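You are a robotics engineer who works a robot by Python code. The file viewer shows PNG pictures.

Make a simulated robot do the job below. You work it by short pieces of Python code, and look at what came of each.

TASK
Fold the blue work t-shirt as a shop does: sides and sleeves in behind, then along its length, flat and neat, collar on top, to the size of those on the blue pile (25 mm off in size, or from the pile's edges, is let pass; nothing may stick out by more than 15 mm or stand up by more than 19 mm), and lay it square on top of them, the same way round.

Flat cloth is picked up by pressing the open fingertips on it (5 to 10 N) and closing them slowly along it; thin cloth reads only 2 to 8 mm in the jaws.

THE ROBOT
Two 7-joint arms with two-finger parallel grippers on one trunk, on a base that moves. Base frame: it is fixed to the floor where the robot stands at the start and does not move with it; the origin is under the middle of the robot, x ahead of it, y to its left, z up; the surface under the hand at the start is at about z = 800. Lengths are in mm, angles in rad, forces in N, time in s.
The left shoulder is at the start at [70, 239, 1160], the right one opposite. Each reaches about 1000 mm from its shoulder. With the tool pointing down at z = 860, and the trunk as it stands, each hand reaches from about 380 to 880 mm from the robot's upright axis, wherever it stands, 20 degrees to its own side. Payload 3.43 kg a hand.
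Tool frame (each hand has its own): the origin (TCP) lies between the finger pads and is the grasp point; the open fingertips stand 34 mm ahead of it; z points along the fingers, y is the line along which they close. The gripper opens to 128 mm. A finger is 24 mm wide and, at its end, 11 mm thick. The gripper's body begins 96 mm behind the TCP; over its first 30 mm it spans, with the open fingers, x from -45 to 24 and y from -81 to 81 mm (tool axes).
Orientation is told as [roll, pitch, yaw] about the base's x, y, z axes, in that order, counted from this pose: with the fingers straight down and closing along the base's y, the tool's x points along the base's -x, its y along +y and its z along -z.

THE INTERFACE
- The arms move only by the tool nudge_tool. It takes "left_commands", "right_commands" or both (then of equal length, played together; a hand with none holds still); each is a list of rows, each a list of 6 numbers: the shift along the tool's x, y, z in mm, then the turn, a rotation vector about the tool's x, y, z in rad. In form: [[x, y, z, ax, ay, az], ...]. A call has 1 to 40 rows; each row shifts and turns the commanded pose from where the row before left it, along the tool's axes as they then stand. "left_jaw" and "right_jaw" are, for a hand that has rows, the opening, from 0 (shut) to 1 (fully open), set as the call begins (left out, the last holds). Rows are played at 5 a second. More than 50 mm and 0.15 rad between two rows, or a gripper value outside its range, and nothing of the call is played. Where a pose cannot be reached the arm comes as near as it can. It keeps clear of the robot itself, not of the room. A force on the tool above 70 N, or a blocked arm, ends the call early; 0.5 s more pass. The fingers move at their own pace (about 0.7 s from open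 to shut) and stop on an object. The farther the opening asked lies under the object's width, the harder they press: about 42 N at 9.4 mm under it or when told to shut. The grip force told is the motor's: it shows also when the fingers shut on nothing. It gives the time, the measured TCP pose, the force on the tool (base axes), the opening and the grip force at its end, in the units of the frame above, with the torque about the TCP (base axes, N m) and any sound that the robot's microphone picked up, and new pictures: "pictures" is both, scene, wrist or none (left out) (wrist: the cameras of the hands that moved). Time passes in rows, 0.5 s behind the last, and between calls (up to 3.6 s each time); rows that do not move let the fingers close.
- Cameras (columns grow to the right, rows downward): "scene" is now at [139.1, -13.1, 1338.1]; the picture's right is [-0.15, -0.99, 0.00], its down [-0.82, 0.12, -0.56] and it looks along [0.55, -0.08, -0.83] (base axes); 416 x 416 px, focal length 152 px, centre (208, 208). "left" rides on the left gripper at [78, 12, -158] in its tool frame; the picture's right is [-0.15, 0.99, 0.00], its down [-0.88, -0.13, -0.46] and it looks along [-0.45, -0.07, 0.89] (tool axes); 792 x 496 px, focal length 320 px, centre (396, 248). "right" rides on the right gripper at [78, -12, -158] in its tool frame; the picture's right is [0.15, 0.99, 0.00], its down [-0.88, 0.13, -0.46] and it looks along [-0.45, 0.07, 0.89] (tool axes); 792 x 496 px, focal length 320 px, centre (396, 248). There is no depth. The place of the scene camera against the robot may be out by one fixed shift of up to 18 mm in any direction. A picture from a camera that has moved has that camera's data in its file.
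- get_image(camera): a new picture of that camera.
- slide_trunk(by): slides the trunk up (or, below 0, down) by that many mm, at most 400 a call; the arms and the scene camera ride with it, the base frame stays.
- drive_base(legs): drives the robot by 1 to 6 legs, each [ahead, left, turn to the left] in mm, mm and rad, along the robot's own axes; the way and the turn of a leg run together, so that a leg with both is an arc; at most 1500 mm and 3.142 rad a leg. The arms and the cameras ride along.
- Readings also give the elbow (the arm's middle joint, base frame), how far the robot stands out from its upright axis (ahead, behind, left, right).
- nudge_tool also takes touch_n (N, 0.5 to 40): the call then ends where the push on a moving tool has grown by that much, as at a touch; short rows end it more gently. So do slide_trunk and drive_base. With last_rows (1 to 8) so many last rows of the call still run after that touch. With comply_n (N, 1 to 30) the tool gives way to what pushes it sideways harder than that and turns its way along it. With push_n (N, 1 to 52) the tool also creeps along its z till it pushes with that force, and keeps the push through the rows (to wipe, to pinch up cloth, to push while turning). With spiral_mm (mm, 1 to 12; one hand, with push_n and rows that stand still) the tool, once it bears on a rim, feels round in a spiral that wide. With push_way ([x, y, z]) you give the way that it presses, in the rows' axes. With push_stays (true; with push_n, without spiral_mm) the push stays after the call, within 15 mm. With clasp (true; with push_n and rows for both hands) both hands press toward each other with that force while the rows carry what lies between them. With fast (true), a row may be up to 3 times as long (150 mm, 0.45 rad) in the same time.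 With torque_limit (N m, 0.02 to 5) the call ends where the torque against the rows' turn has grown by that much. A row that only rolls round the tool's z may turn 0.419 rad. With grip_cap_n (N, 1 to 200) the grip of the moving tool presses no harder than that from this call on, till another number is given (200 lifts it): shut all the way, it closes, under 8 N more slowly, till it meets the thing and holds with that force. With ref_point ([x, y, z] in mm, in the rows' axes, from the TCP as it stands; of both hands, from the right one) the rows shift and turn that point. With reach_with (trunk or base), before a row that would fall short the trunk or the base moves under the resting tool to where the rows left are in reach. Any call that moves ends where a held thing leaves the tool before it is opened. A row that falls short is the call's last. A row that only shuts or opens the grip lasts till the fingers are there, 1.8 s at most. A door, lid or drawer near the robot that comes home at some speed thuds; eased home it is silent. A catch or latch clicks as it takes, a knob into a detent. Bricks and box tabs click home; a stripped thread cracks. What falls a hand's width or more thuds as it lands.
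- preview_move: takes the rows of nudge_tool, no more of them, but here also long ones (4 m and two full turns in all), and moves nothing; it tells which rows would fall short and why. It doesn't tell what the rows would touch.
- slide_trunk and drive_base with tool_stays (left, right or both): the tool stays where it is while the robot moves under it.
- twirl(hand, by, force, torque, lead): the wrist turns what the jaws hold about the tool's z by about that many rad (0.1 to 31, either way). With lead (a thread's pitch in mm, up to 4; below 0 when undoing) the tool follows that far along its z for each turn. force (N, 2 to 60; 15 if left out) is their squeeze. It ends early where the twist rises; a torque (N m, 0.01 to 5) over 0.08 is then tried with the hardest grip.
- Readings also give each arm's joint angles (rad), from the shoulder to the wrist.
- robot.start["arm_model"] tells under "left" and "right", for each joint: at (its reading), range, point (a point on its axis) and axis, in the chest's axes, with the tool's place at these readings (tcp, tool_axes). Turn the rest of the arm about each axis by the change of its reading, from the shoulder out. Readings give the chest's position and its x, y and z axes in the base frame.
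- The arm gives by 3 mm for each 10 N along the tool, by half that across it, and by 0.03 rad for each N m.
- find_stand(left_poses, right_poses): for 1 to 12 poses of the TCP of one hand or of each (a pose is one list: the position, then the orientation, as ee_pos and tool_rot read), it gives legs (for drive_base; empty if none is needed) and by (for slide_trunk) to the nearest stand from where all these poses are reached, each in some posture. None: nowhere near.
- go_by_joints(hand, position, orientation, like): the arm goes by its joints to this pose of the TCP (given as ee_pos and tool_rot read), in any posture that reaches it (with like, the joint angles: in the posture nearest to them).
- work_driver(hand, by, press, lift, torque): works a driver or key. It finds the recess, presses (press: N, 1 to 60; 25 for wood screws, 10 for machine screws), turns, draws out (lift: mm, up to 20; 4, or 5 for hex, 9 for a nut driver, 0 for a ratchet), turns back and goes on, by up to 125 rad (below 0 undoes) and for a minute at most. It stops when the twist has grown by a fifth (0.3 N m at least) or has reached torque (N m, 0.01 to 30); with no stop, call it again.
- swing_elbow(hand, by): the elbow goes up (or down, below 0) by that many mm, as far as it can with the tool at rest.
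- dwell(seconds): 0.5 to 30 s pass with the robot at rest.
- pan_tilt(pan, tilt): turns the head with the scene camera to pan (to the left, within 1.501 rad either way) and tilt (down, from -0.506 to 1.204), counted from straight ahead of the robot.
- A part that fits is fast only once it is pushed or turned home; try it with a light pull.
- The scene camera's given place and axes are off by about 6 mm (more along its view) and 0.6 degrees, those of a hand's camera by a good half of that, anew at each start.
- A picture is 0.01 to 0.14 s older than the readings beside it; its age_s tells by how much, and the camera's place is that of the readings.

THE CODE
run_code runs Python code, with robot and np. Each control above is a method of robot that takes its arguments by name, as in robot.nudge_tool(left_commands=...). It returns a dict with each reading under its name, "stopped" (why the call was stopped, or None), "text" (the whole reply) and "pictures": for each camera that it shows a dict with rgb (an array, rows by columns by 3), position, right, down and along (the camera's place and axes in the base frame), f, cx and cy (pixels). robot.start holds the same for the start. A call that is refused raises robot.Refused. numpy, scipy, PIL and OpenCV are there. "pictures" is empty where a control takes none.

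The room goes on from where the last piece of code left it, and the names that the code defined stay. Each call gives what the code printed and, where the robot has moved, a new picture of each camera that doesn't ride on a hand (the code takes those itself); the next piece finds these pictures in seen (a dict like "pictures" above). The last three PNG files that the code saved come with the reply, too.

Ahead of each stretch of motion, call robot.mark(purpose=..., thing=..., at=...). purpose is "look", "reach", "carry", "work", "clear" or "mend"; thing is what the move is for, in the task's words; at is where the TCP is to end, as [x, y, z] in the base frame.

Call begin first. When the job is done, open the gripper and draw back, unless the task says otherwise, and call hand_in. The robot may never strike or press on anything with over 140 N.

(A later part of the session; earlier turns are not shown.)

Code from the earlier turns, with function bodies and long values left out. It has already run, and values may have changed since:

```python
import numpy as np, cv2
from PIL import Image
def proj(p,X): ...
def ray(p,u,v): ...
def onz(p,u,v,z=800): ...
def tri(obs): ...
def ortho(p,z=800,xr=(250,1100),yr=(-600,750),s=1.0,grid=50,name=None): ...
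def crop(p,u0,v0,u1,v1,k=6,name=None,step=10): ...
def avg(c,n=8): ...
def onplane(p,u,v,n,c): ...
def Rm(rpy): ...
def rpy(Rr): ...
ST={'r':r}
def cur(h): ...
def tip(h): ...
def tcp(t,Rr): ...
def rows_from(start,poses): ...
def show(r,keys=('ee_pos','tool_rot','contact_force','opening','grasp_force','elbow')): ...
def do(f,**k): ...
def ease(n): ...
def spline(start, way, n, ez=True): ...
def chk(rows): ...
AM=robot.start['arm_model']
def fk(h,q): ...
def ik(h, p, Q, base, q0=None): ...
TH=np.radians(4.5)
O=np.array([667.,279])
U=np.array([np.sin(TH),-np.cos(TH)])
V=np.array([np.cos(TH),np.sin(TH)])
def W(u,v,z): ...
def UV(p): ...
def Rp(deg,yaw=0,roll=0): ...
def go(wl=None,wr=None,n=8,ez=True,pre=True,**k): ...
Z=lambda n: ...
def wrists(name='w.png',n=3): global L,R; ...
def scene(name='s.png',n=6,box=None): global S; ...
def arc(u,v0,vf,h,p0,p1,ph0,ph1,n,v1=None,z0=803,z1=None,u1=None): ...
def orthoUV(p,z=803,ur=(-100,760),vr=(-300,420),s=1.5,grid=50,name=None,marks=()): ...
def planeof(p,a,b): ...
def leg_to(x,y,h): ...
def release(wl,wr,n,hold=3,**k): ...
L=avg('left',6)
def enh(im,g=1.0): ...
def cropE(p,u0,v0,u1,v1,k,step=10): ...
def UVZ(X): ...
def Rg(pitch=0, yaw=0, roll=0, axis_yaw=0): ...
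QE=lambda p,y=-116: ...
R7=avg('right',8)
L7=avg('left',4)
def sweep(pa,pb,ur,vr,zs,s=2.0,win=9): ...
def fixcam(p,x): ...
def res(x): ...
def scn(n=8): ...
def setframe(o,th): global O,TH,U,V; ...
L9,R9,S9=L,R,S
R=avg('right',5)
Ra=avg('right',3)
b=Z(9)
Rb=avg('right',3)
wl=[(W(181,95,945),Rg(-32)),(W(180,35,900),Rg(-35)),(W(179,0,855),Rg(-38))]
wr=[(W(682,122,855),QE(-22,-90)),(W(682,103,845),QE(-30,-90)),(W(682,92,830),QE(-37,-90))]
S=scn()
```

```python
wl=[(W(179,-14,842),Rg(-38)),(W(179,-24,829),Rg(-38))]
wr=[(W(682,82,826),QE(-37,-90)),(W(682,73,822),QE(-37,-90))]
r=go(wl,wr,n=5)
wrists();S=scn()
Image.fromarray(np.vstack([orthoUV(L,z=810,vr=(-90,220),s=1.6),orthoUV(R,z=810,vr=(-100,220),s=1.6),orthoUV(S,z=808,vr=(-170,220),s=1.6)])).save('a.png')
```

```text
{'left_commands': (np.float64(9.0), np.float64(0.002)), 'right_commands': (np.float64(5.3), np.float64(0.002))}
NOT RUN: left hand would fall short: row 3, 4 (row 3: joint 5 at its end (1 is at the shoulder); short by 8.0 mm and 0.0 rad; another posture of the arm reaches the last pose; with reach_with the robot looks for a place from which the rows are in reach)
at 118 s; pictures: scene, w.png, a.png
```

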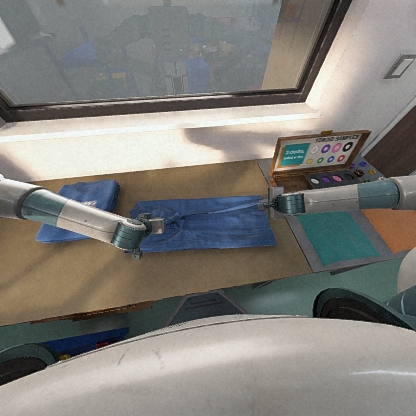

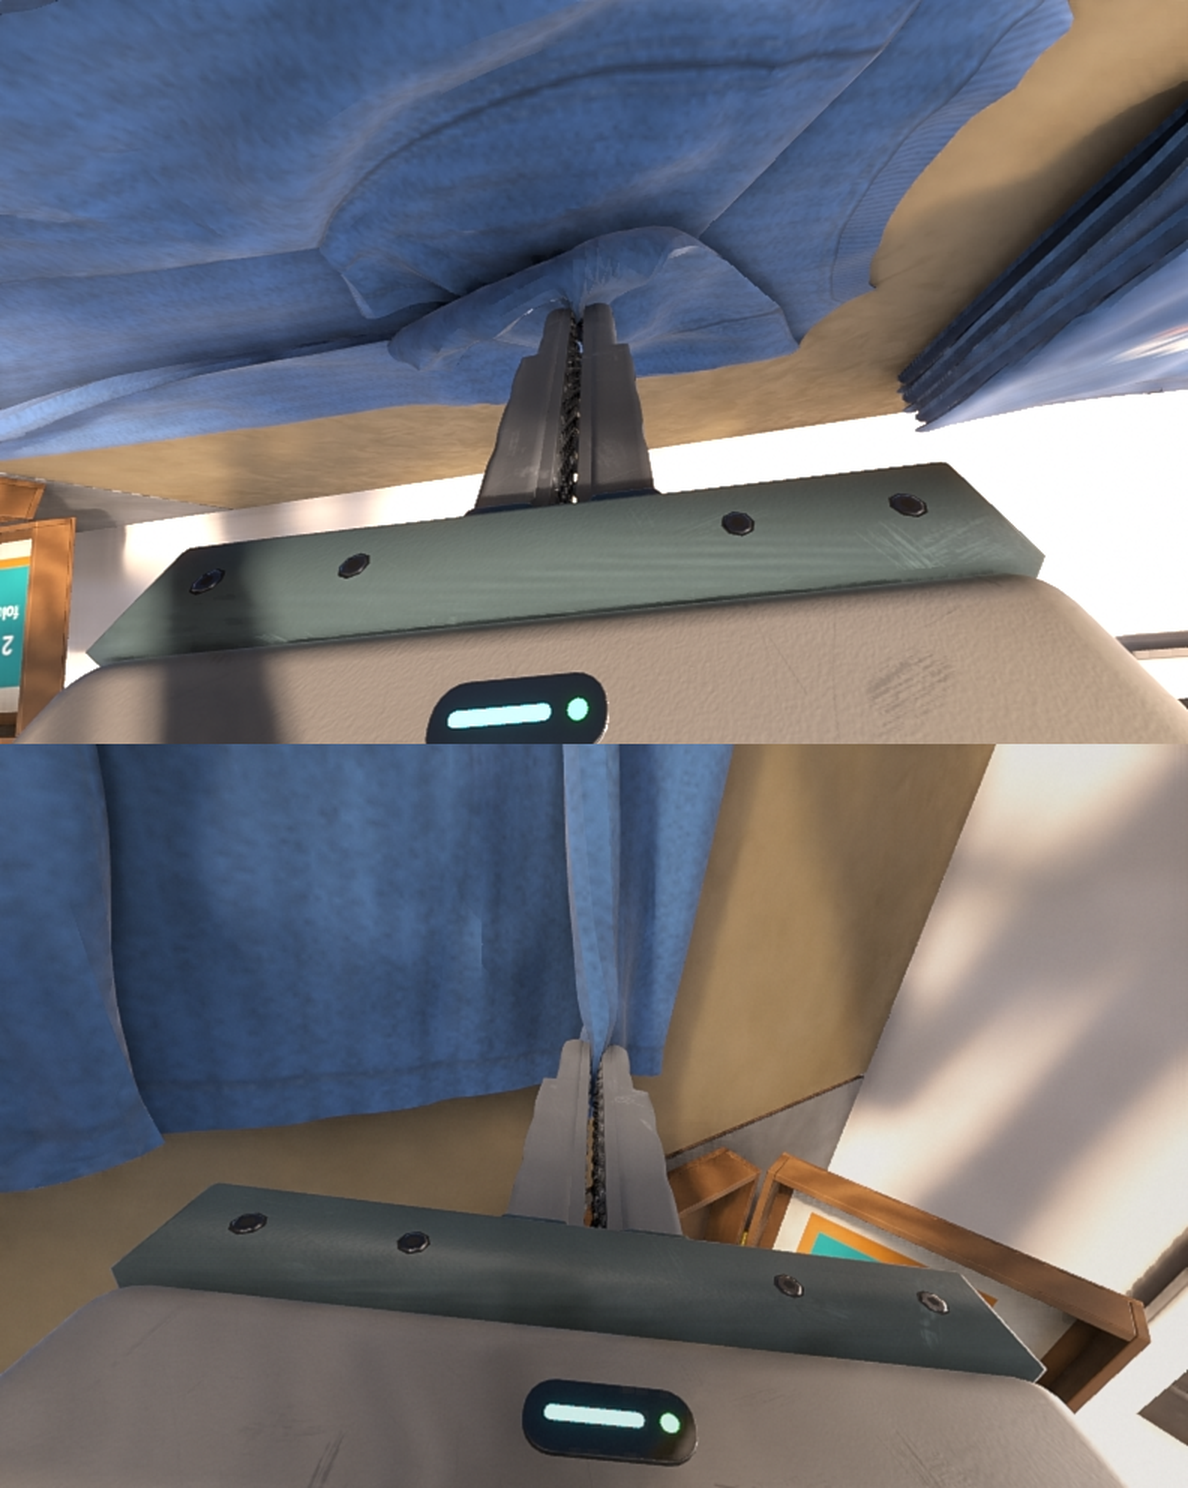

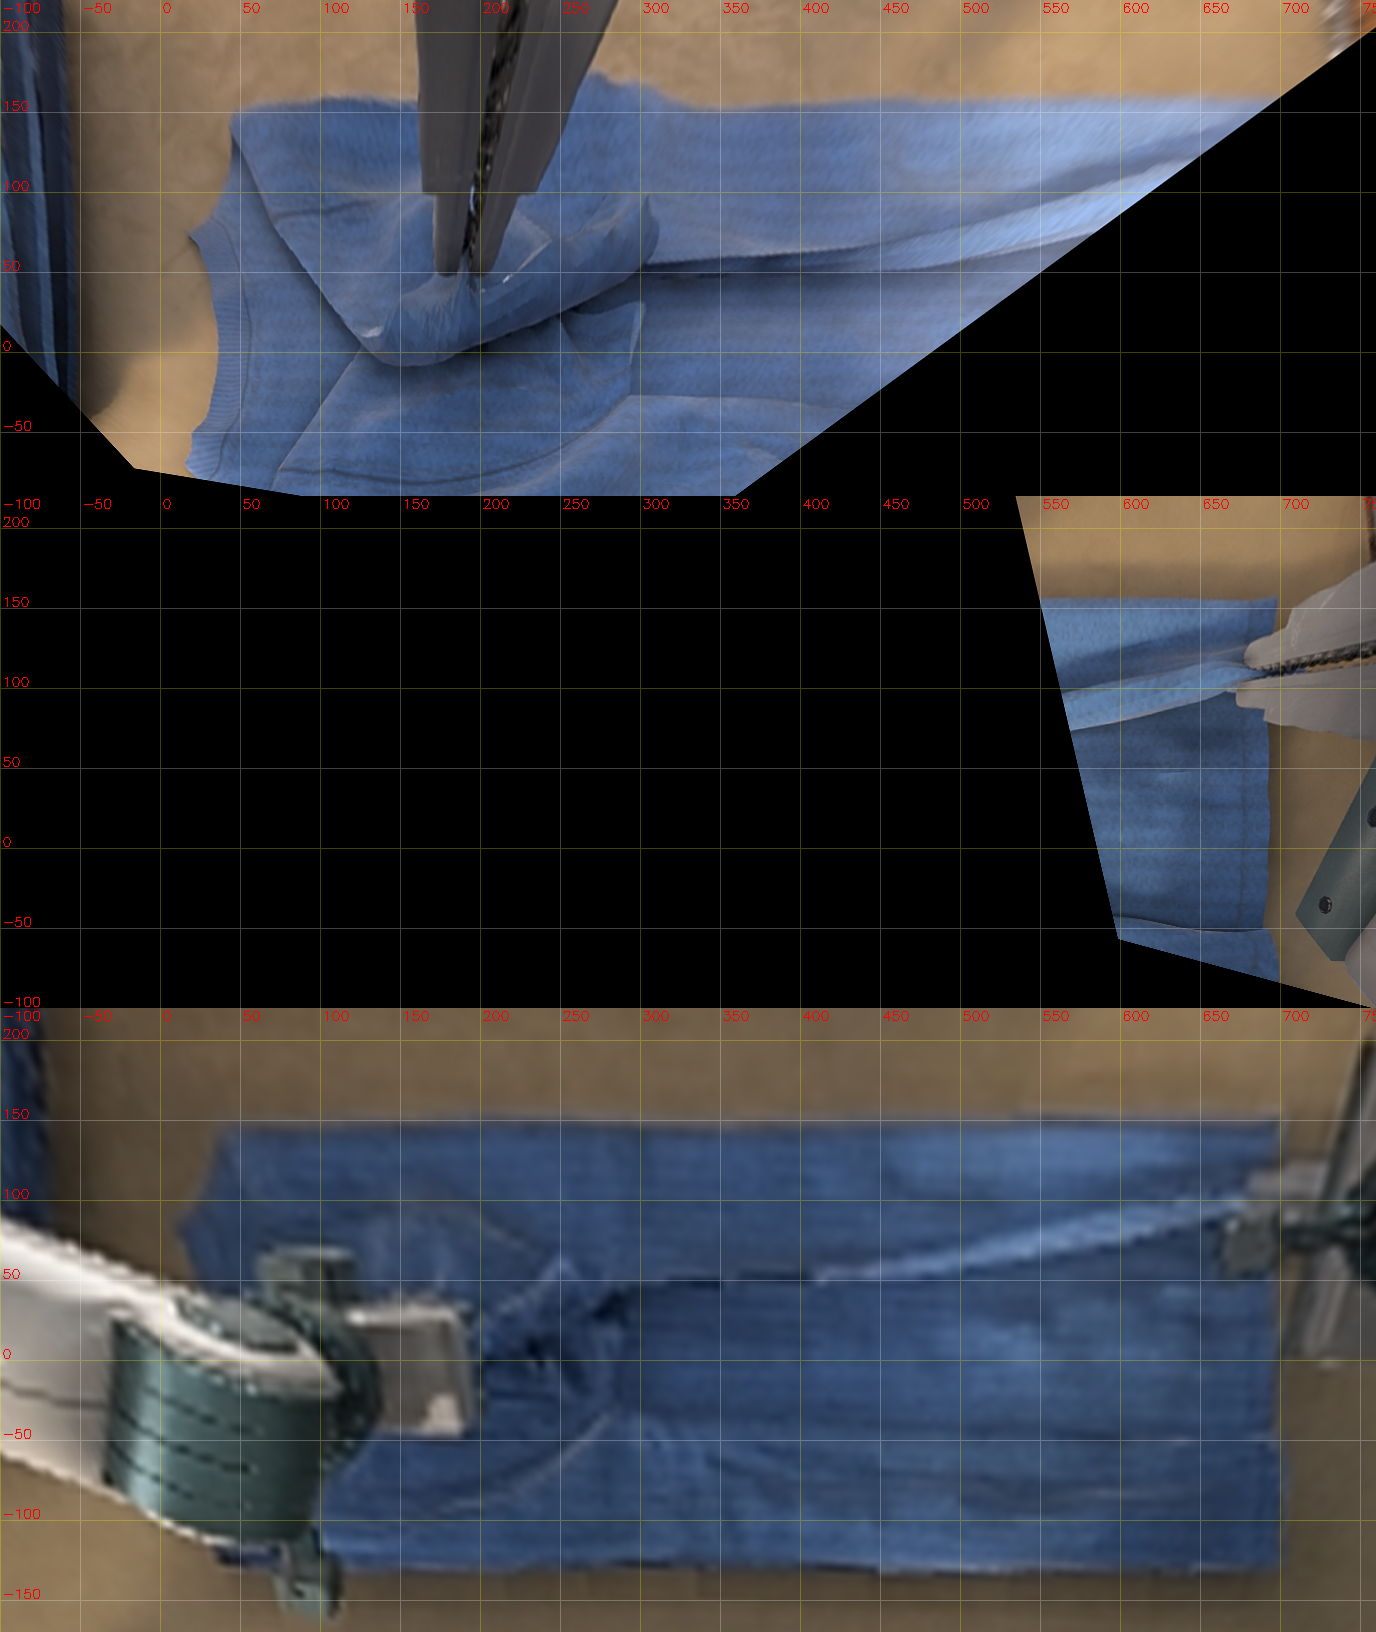

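```python
def track(h,ws,base,q=None,steps=3):
    q=np.array(ST['r'][h+'_joint angles']) if q is None else q;o=[]
    for t,Q in ws:
        for i in range(steps): q,e,el=ik(h,tcp(t,Q),Q,base,q)
        o.append((round(e),[int(x) for x in el]))
    return o,q
print(ST['r']['left_joint angles'],ST['r']['right_joint angles'])
for base in [(90,-100,0.076,1270),(95,-190,0.02,1270),(80,-200,0.0,1270),(80,-200,0,1200),(60,-200,0,1200)]:
    o,q=track('left',[(tip('left'),cur('left')[1]),(W(179,-40,830),Rg(-45)),(W(179,-50,830),Rg(-52)),(W(179,-100,870),Rg(-40)),(W(680,110,806),Rg(-15))],base)
    o2,q2=track('right',[(tip('right'),cur('right')[1]),(W(682,73,822),QE(-37,-90)),(W(682,20,822),QE(-30,-90)),(W(680,-95,806),Rg(-15))],base)
    print(base,'\n  L',o,'\n  R',o2)
# floor clutter seen by the right hand camera
print('crates',[onz(R7,u/1.5,(v-744)/1.5,0).round() for u,v in [(37,905),(50,995),(15,1020)]])
print('crates',[onz(R9,u/1.5,(v-744)/1.5,0).round() for u,v in [(105,965),(125,1015),(75,795)]])
print('base outline',[(onz(L7,u/1.5,v/1.5,175)[:2]-[162,-100.7]).round() for u,v in [(357,272),(333,145),(357,108),(662,226),(643,88),(540,12)]])
```

```text
[1.447, 0.616, -2.199, 2.395, -2.836, 1.433, -1.14] [1.304, 1.133, -1.993, 2.225, -2.834, 1.091, 0.098]
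(90, -100, 0.076, 1270) 
  L [(0, [493, 392, 1226]), (32, [549, 290, 1271]), (55, [559, 255, 1249]), (17, [519, 353, 1246]), (85, [516, -5, 1116])] 
  R [(0, [438, -670, 1208]), (0, [431, -675, 1203]), (0, [419, -685, 1213]), (0, [449, -668, 1278])]
(95, -190, 0.02, 1270) 
  L [(0, [427, 387, 1222]), (32, [144, 205, 869]), (39, [97, 201, 873]), (31, [195, 342, 955]), (0, [530, -119, 1126])] 
  R [(0, [488, -705, 1183]), (0, [483, -708, 1176]), (0, [478, -717, 1185]), (0, [537, -654, 1292])]
(80, -200, 0.0, 1270) 
  L [(0, [422, 374, 1242]), (27, [146, 219, 880]), (34, [95, 194, 873]), (21, [179, 328, 952]), (0, [496, -135, 1080])] 
  R [(0, [480, -703, 1182]), (0, [475, -707, 1175]), (0, [470, -715, 1184]), (0, [528, -646, 1302])]
(80, -200, 0, 1200) 
  L [(0, [409, 384, 1218]), (9, [234, 349, 913]), (24, [138, 182, 795]), (55, [234, 251, 835]), (0, [503, -133, 1022])] 
  R [(0, [479, -714, 1154]), (0, [475, -718, 1148]), (0, [470, -725, 1157]), (0, [498, -689, 1252])]
(60, -200, 0, 1200) 
  L [(0, [396, 378, 1221]), (6, [240, 362, 937]), (25, [138, 183, 795]), (38, [225, 222, 822]), (0, [496, -135, 1052])] 
  R [(0, [464, -708, 1156]), (0, [460, -712, 1150]), (0, [454, -721, 1160]), (0, [477, -690, 1252])]
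crates [array([-631., -631.,    0.]), array([-659., -828.,    0.]), array([-760., -911.,    0.])]
crates [array([-665., -691.,    0.]), array([-653., -818.,    0.]), array([-603., -321.,    0.])]
base outline [array([ 110., -305.]), array([-128., -327.]), array([-190., -273.]), array([ 63., 282.]), array([-182.,  258.]), array([-326.,   81.])]
at 118 s; pictures: none, as the robot has not moved
```

```python
for base in [(162,-100.7,0.076,1270),(162,-100.7,0.076,1170),(80,-150,0,1170),(20,-150,0,1170),(-20,-150,0,1170),(20,-200,0,1170),(20,-200,0,1100),(-40,-200,0,1170)]:
    o,q=track('left',[(tip('left'),cur('left')[1])]+[(W(179,-55,830),Rg(p)) for p in(-25,-35,-45,-55)],base,steps=2)
    o2,q2=track('right',[(tip('right'),cur('right')[1]),(W(682,73,822),QE(-37,-90)),(W(682,20,822),QE(-30,-90))],base,steps=2)
    o3,q3=track('left',[(W(680,110,806),Rg(p)) for p in (-15,-25)],base,q=np.array(AM['left']['at']),steps=2)
    print(base,'\n  L',o,'\n  R',o2,'\n  hem',o3)
```

```text
(162, -100.7, 0.076, 1270) 
  L [(4, [560, 394, 1208]), (0, [560, 395, 1209]), (12, [583, 360, 1210]), (44, [628, 259, 1224]), (69, [632, 213, 1186])] 
  R [(0, [454, -699, 1169]), (0, [392, -698, 1091]), (0, [384, -707, 1106])] 
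  hem [(65, [581, -6, 1099]), (58, [568, -7, 1074])]
(162, -100.7, 0.076, 1170) 
  L [(25, [561, 400, 1188]), (29, [562, 398, 1196]), (56, [576, 379, 1175]), (74, [590, 352, 1125]), (78, [640, 210, 1139])] 
  R [(0, [459, -709, 1146]), (0, [452, -712, 1142]), (11, [438, -720, 1147])] 
  hem [(61, [608, -4, 1075]), (55, [602, -5, 1052])]
(80, -150, 0, 1170) 
  L [(0, [448, 400, 1202]), (0, [448, 399, 1211]), (7, [445, 404, 1183]), (27, [376, 427, 1025]), (54, [159, 215, 759])] 
  R [(0, [445, -703, 1148]), (0, [439, -707, 1143]), (0, [430, -716, 1153])] 
  hem [(17, [537, -88, 1095]), (4, [533, -88, 1078])]
(20, -150, 0, 1170) 
  L [(0, [401, 387, 1208]), (0, [401, 386, 1218]), (0, [393, 396, 1191]), (0, [388, 402, 1159]), (44, [246, 401, 916])] 
  R [(0, [407, -681, 1150]), (0, [401, -687, 1146]), (0, [391, -698, 1157])] 
  hem [(40, [478, -88, 1100]), (23, [475, -88, 1085])]
(-20, -150, 0, 1170) 
  L [(0, [372, 375, 1209]), (0, [371, 374, 1219]), (0, [362, 387, 1193]), (0, [355, 395, 1162]), (37, [279, 418, 1010])] 
  R [(0, [382, -664, 1149]), (0, [375, -671, 1145]), (0, [365, -683, 1157])] 
  hem [(59, [438, -88, 1102]), (40, [435, -88, 1089])]
(20, -200, 0, 1170) 
  L [(0, [363, 371, 1210]), (0, [363, 370, 1221]), (0, [350, 383, 1194]), (0, [326, 399, 1137]), (24, [138, 196, 773])] 
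  R [(0, [434, -699, 1145]), (0, [429, -704, 1140]), (0, [422, -714, 1151])] 
  hem [(8, [478, -138, 1103]), (0, [486, -116, 1097])]
(20, -200, 0, 1100) 
  L [(0, [345, 382, 1163]), (0, [343, 381, 1171]), (0, [330, 394, 1150]), (0, [321, 403, 1123]), (11, [225, 354, 839])] 
  R [(0, [429, -706, 1112]), (0, [425, -711, 1107]), (0, [417, -720, 1118])] 
  hem [(4, [483, -137, 1078]), (0, [495, -109, 1076])]
(-40, -200, 0, 1170) 
  L [(0, [328, 349, 1212]), (0, [327, 348, 1224]), (0, [312, 365, 1197]), (0, [299, 377, 1167]), (21, [155, 313, 862])] 
  R [(0, [391, -673, 1143]), (0, [386, -681, 1138]), (0, [378, -693, 1150])] 
  hem [(40, [419, -138, 1106]), (17, [416, -138, 1093])]
at 118 s; pictures: none, as the robot has not moved
```

```python
for pl,pr in [(-33,-34),(-31,-32),(-28,-30)]:
    wl=[(W(179,-20,846),Rg((pl-38)/2)),(W(179,-36,831),Rg(pl))]
    wr=[(W(682,83,826),QE((pr-37)/2,-90)),(W(682,74,821),QE(pr,-90))]
    r=go(wl,wr,n=6)
    if r: break
wrists();S=scn()
Image.fromarray(np.vstack([orthoUV(L,z=810,vr=(-90,220),s=1.6),orthoUV(R,z=810,vr=(-100,220),s=1.6),orthoUV(S,z=808,vr=(-170,220),s=1.6)])).save('a.png')
```

```text
{'left_commands': (np.float64(8.5), np.float64(0.019)), 'right_commands': (np.float64(3.9), np.float64(0.013))}
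t 119.5 stopped: None base [162.0, -100.7, 0.076] chest z 1269.5
  left {'ee_pos': [605.2, 91.6, 859.2], 'tool_rot': [0.005, -0.578, -0.019], 'contact_force': [0.9, 0.7, -1.1], 'opening': 3.6, 'grasp_force': 22.8, 'elbow': [545.0, 398.0, 1186.0]} tip [623.8  91.4 830.7]
  right {'ee_pos': [707.6, -413.7, 849.0], 'tool_rot': [0.592, 0.005, -1.588], 'contact_force': [-0.3, 0.6, 0.3], 'opening': 3.4, 'grasp_force': 24.6, 'elbow': [472.0, -695.0, 1203.0]} tip [ 726.6 -413.9  820.8]
  ["left joints allow a turn about the tool's z of: [2.094, -4.712]", "right joints allow a turn about the tool's z of: [4.363, -3.316]"]
at 120 s; pictures: scene, w.png, a.png
```

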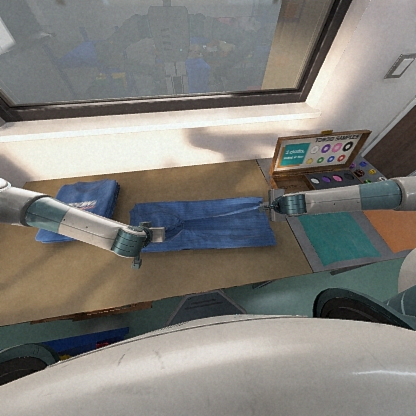

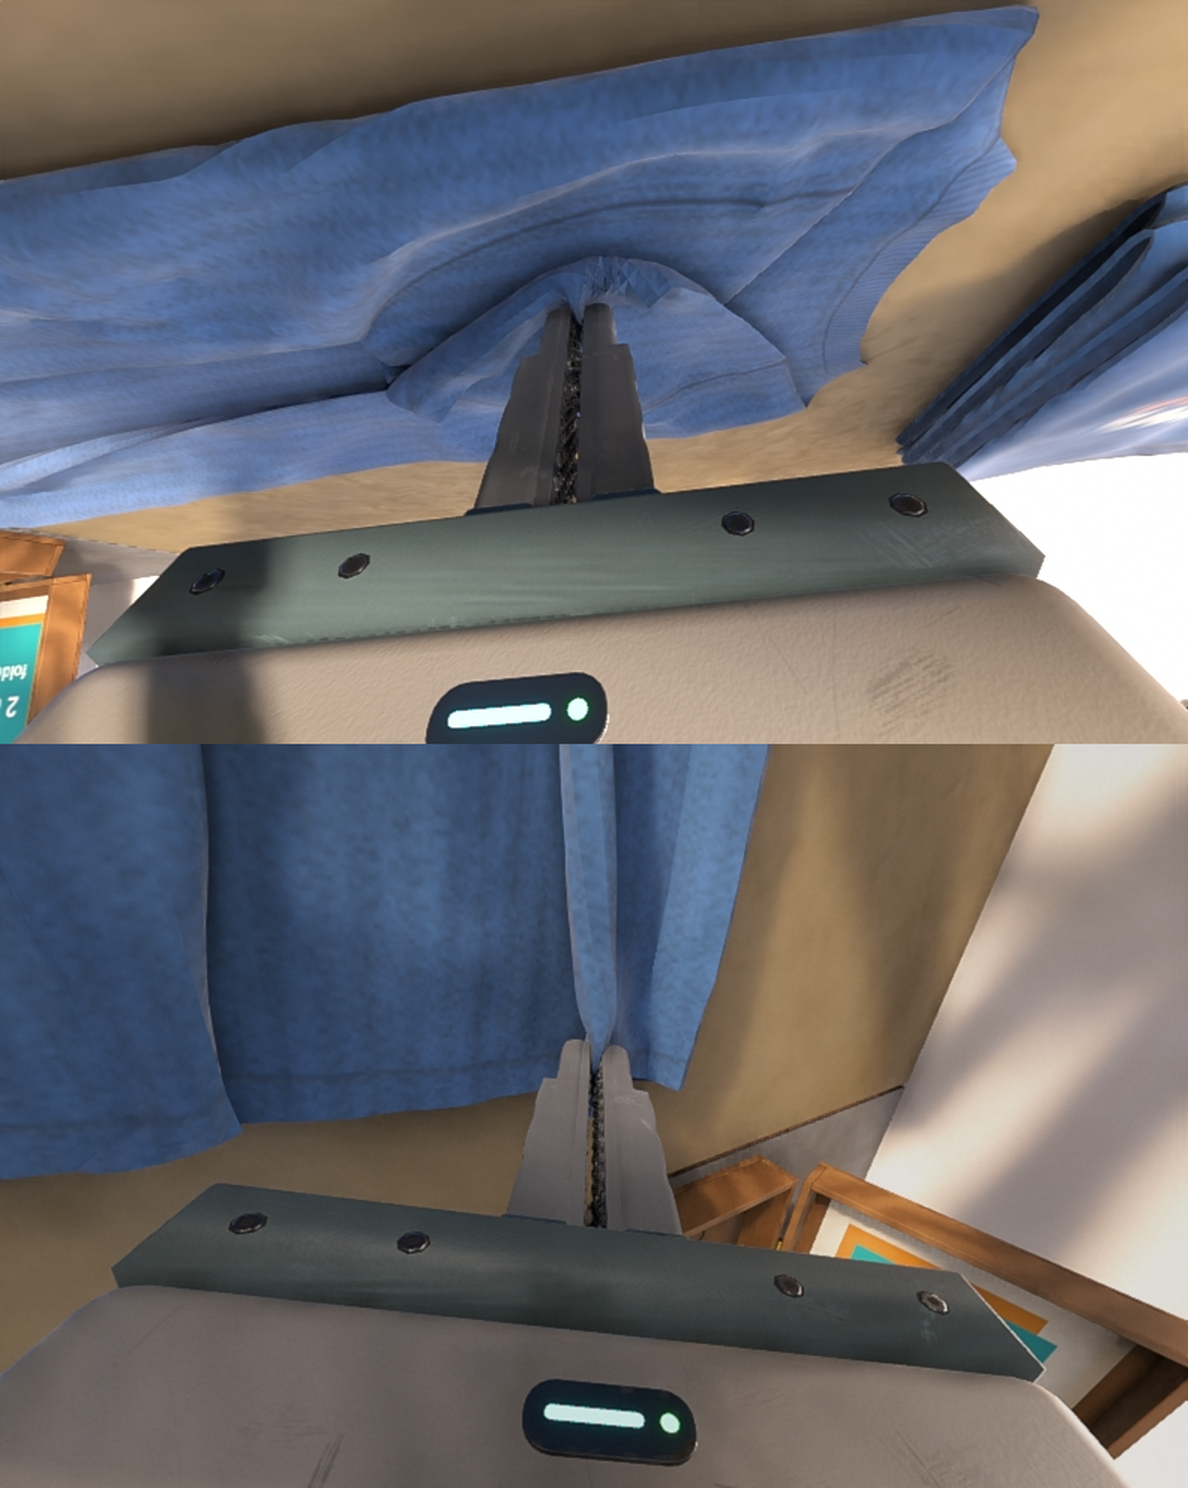

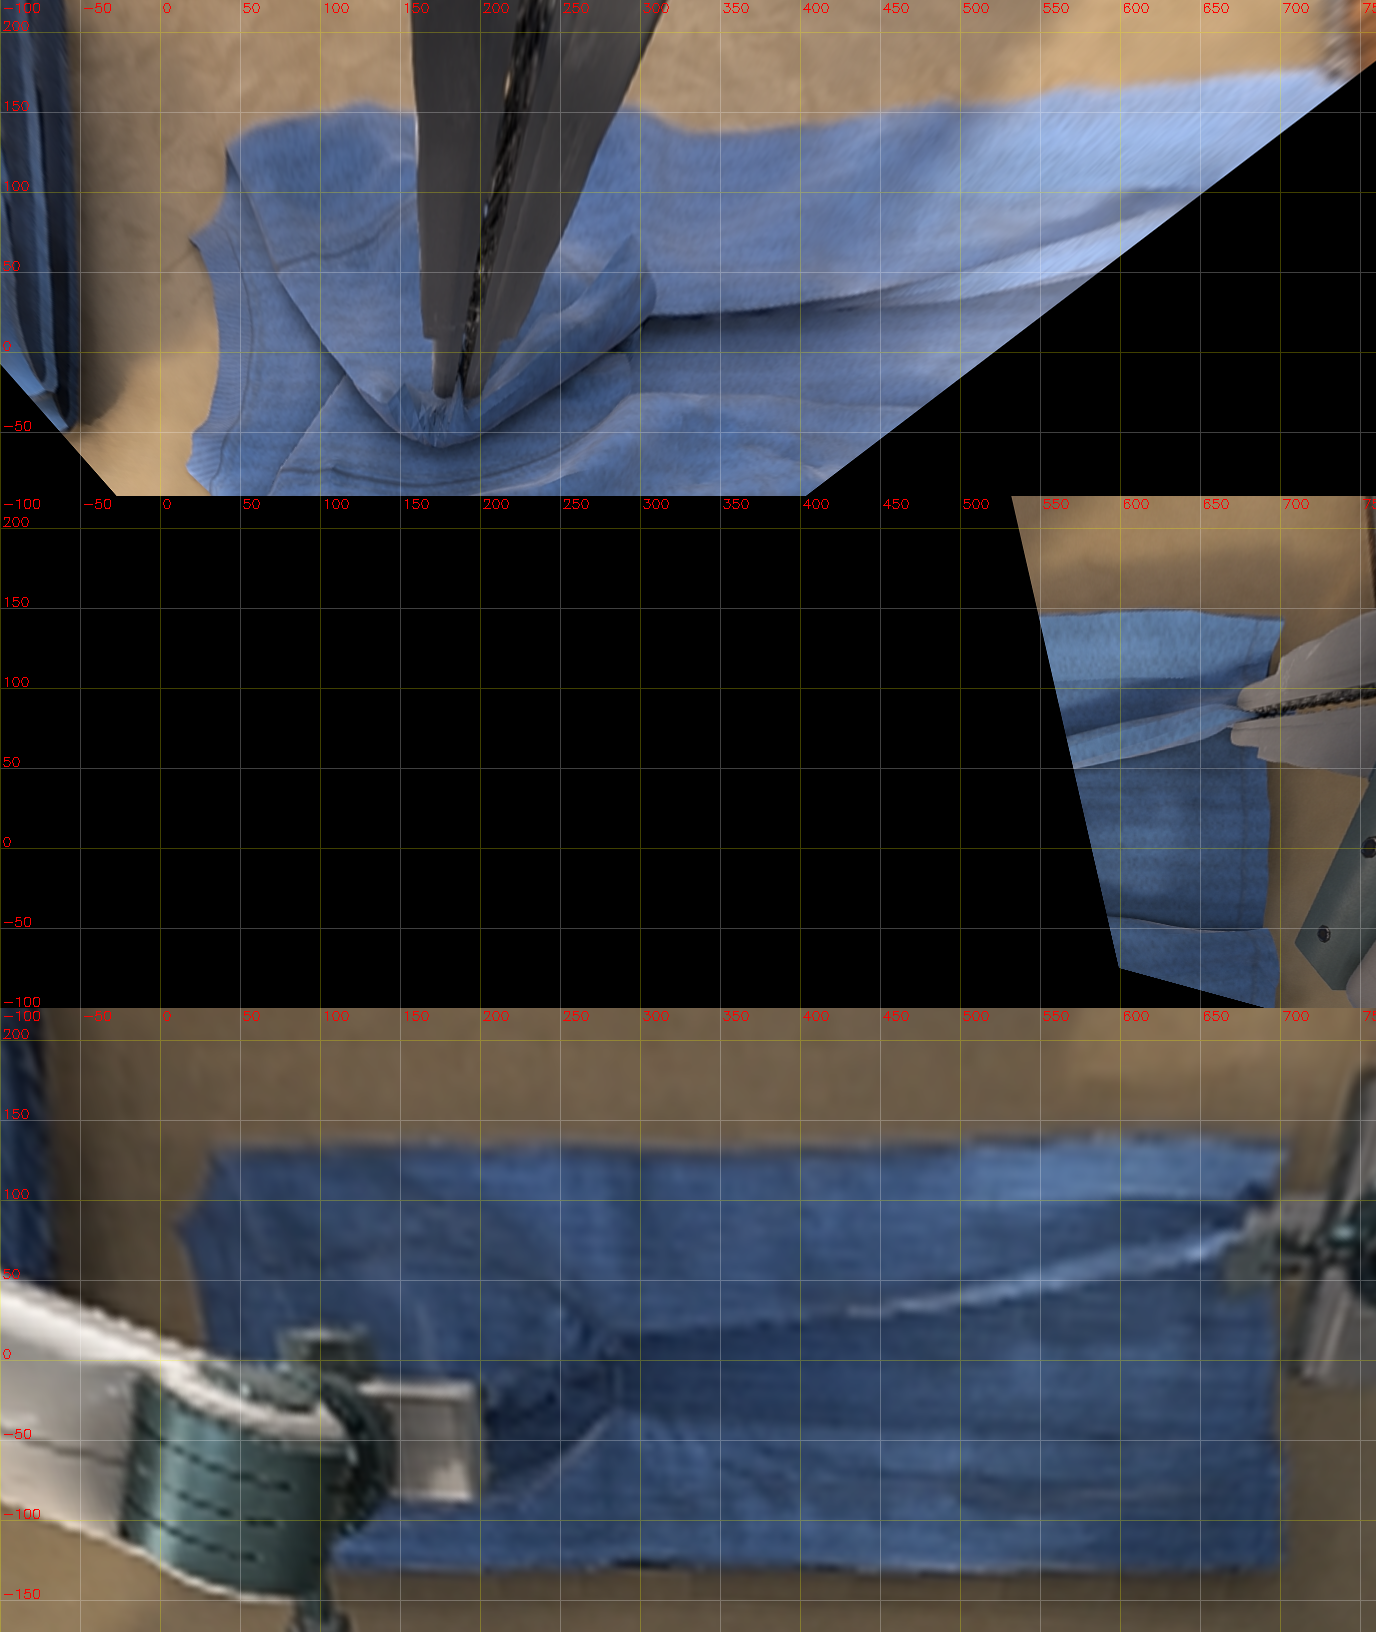

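```python
L10=L
robot.mark(purpose="clear",thing="far side and sleeve of the blue work t-shirt",at=list(W(185,-70,920)))
for pl in (-26,-20):
    r=release([(W(179,-62,842),Rg(pl)),(W(190,-70,900),Rg(-10))],[(W(682,32,821),QE(-28,-90)),(W(682,0,880),QE(-12,-90))],9,left_jaw=0.36,right_jaw=0.2)
    if r: break
wrists();S=scn()
Image.fromarray(np.vstack([orthoUV(L,z=808,vr=(-170,200),s=1.5),orthoUV(R,z=808,vr=(-170,200),s=1.5),orthoUV(S,z=808,vr=(-170,200),s=1.5)])).save('a.png')
```

```text
{'left_commands': (np.float64(12.7), np.float64(0.058)), 'right_commands': (np.float64(15.4), np.float64(0.061))}
t 123.3 stopped: None base [162.0, -100.7, 0.076] chest z 1268.0
  left {'ee_pos': [583.7, 80.9, 933.9], 'tool_rot': [-0.005, -0.176, -0.014], 'contact_force': [0.7, 0.4, -0.6], 'opening': 46.0, 'grasp_force': 0.0, 'elbow': [554.0, 399.0, 1289.0]} tip [589.7  80.6 900.4]
  right {'ee_pos': [644.6, -411.8, 913.8], 'tool_rot': [0.209, 0.0, -1.585], 'contact_force': [-0.8, 0.3, 0.1], 'opening': 25.5, 'grasp_force': 0.0, 'elbow': [466.0, -704.0, 1257.0]} tip [ 651.7 -411.9  880.5]
  ["left joints allow a turn about the tool's z of: [1.92, -4.712]", "right joints allow a turn about the tool's z of: [3.316, -2.967]"]
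at 123 s; pictures: scene, w.png, a.png
```

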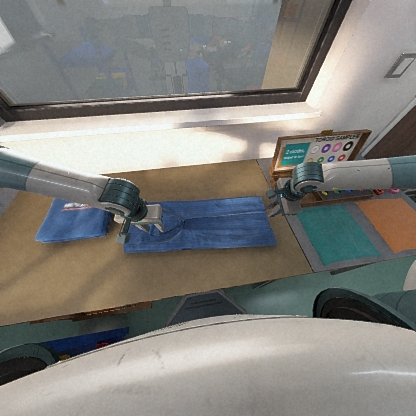

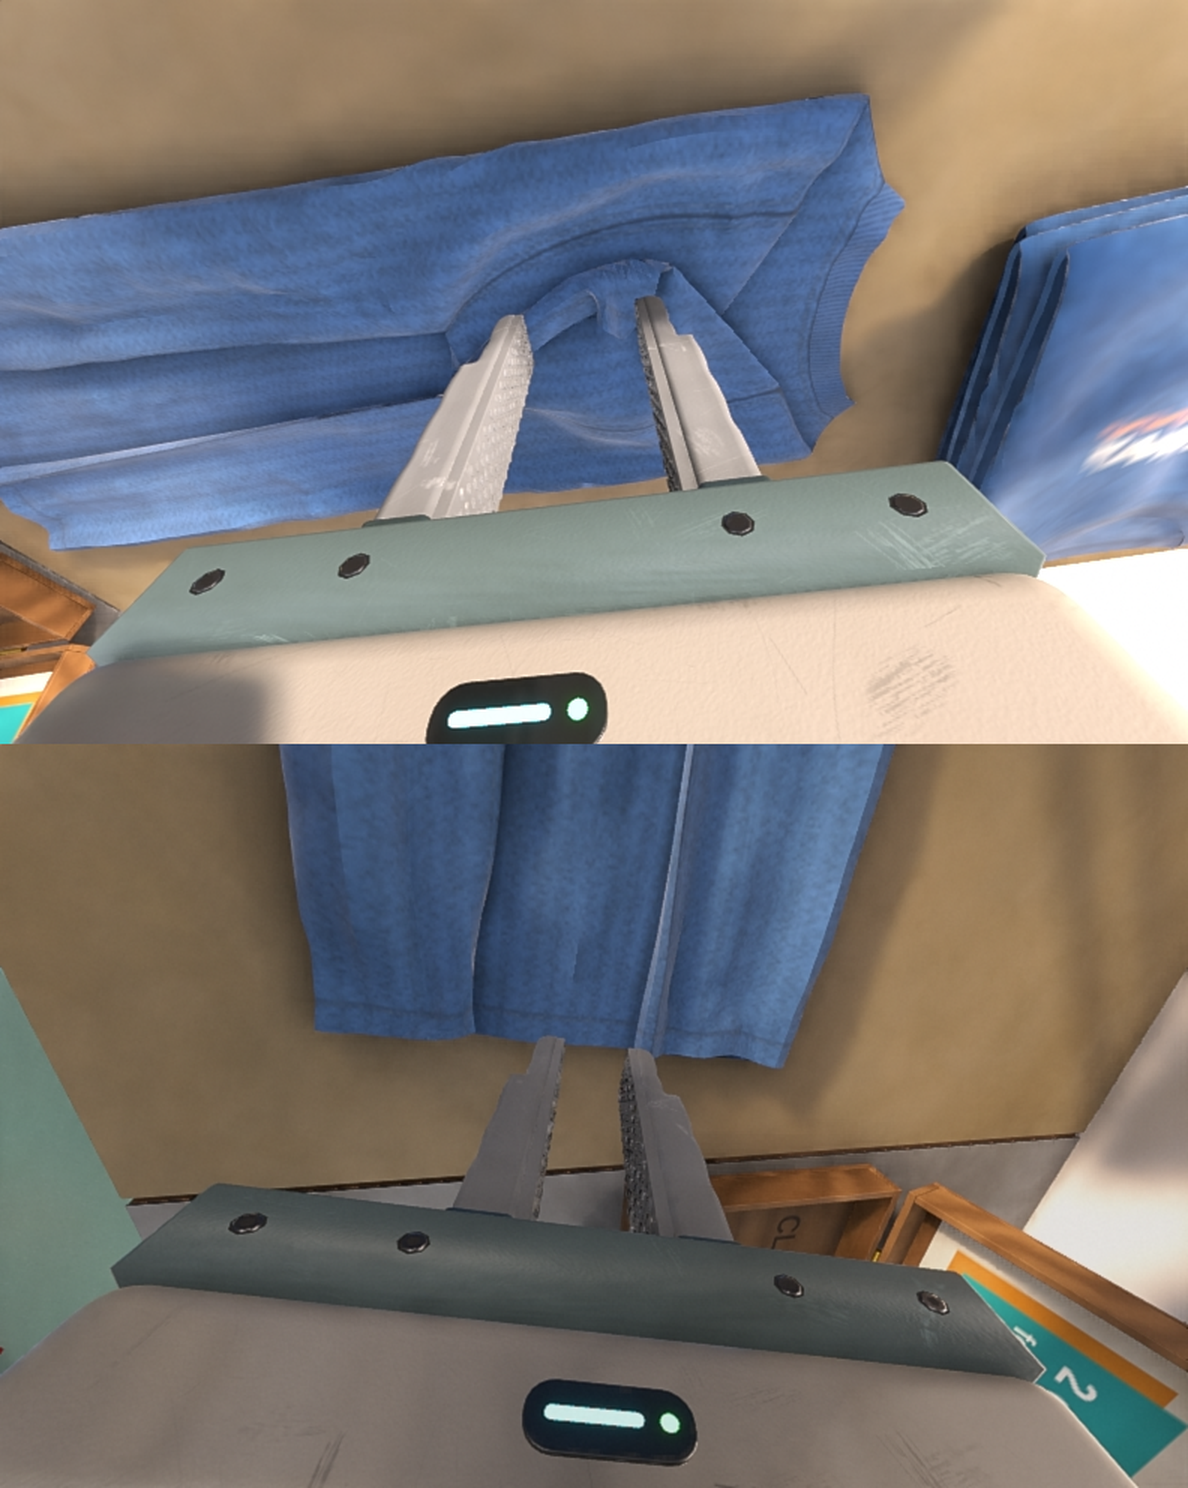

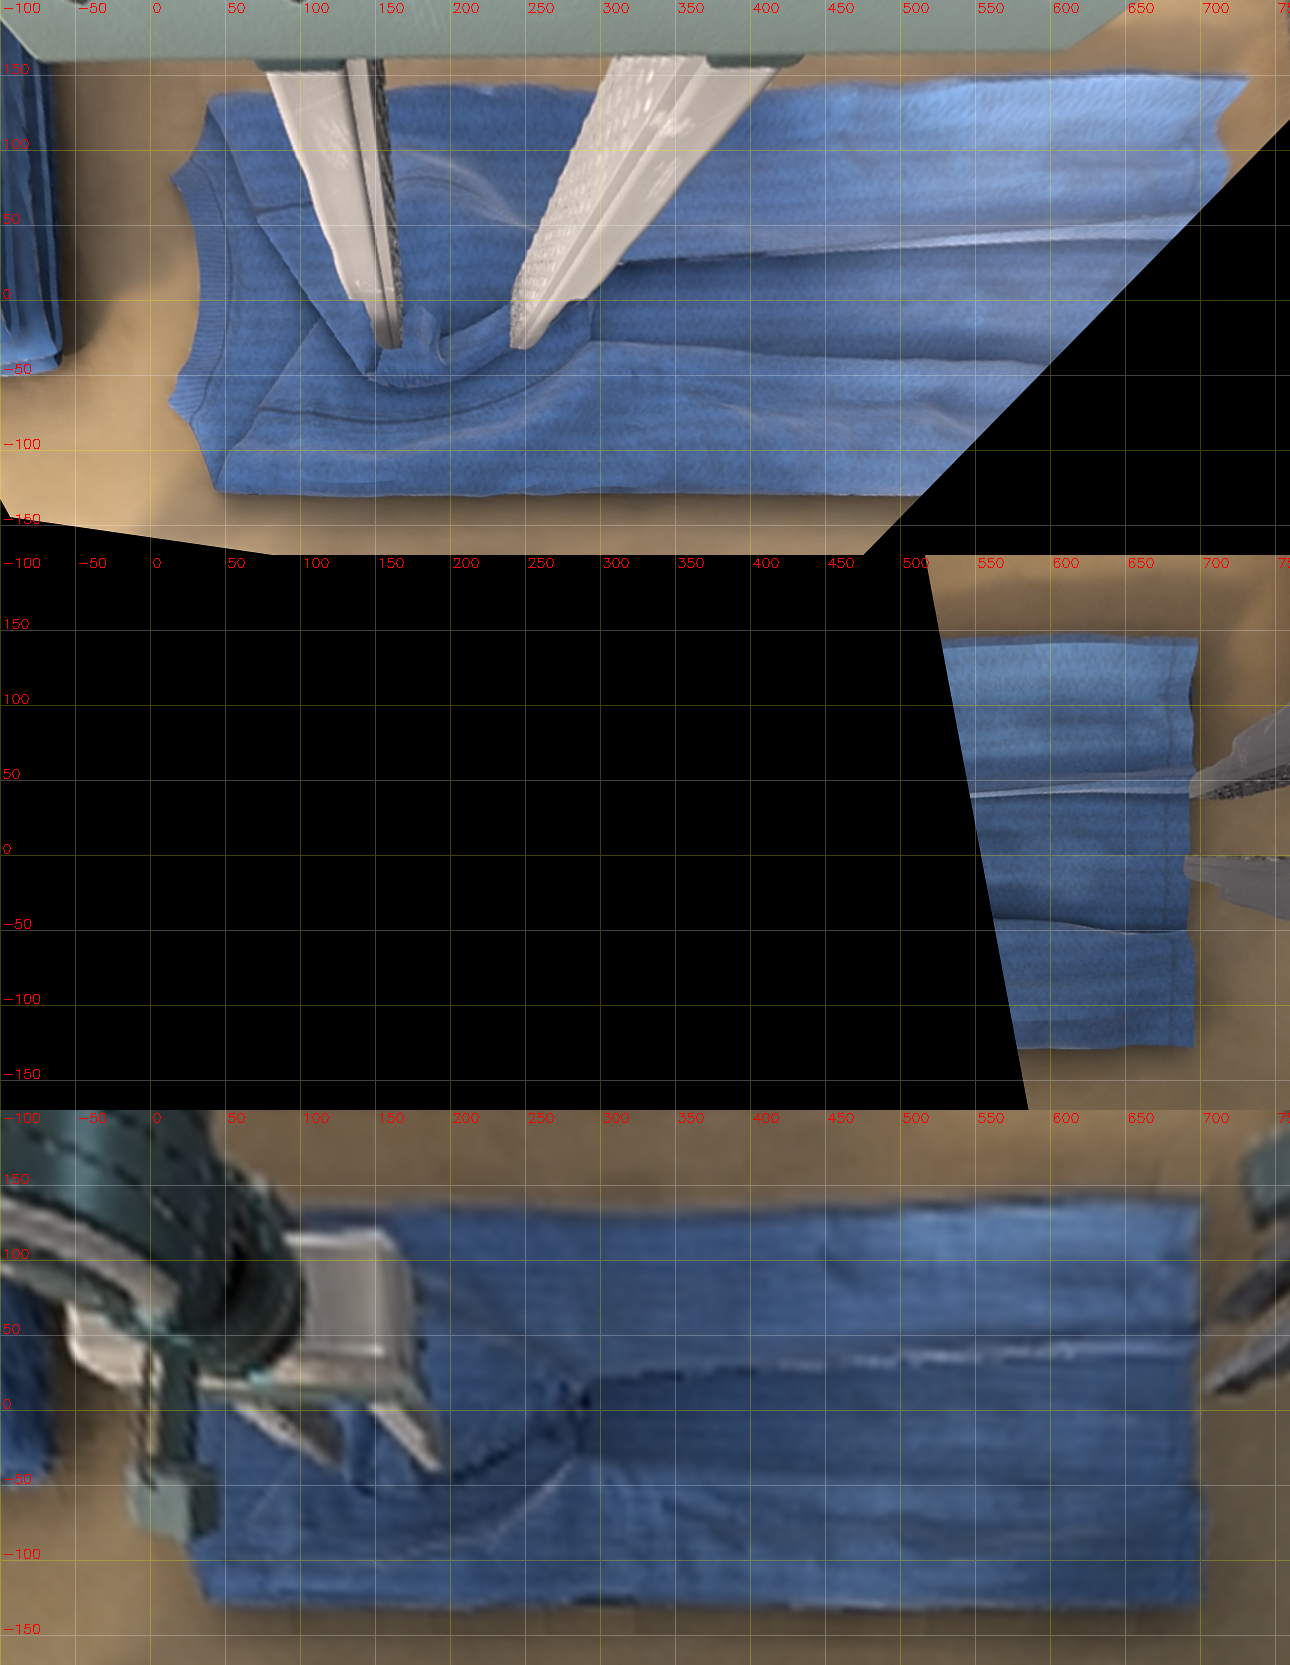

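```python
import inspect
S=scn(); wrists('w.png',4)
orthoUV(S,z=806,ur=(-100,800),vr=(-300,350),s=1.3,name='o.png')
Image.fromarray(S['rgb']).resize((1040,1040),Image.LANCZOS).save('s.png')
print(O,np.degrees(TH),U,V)
```

```text
[662.72154519 269.63544852] -0.9 [-0.01570732 -0.99987663] [ 0.99987663 -0.01570732]
at 123 s; pictures: w.png, o.png, s.png
```

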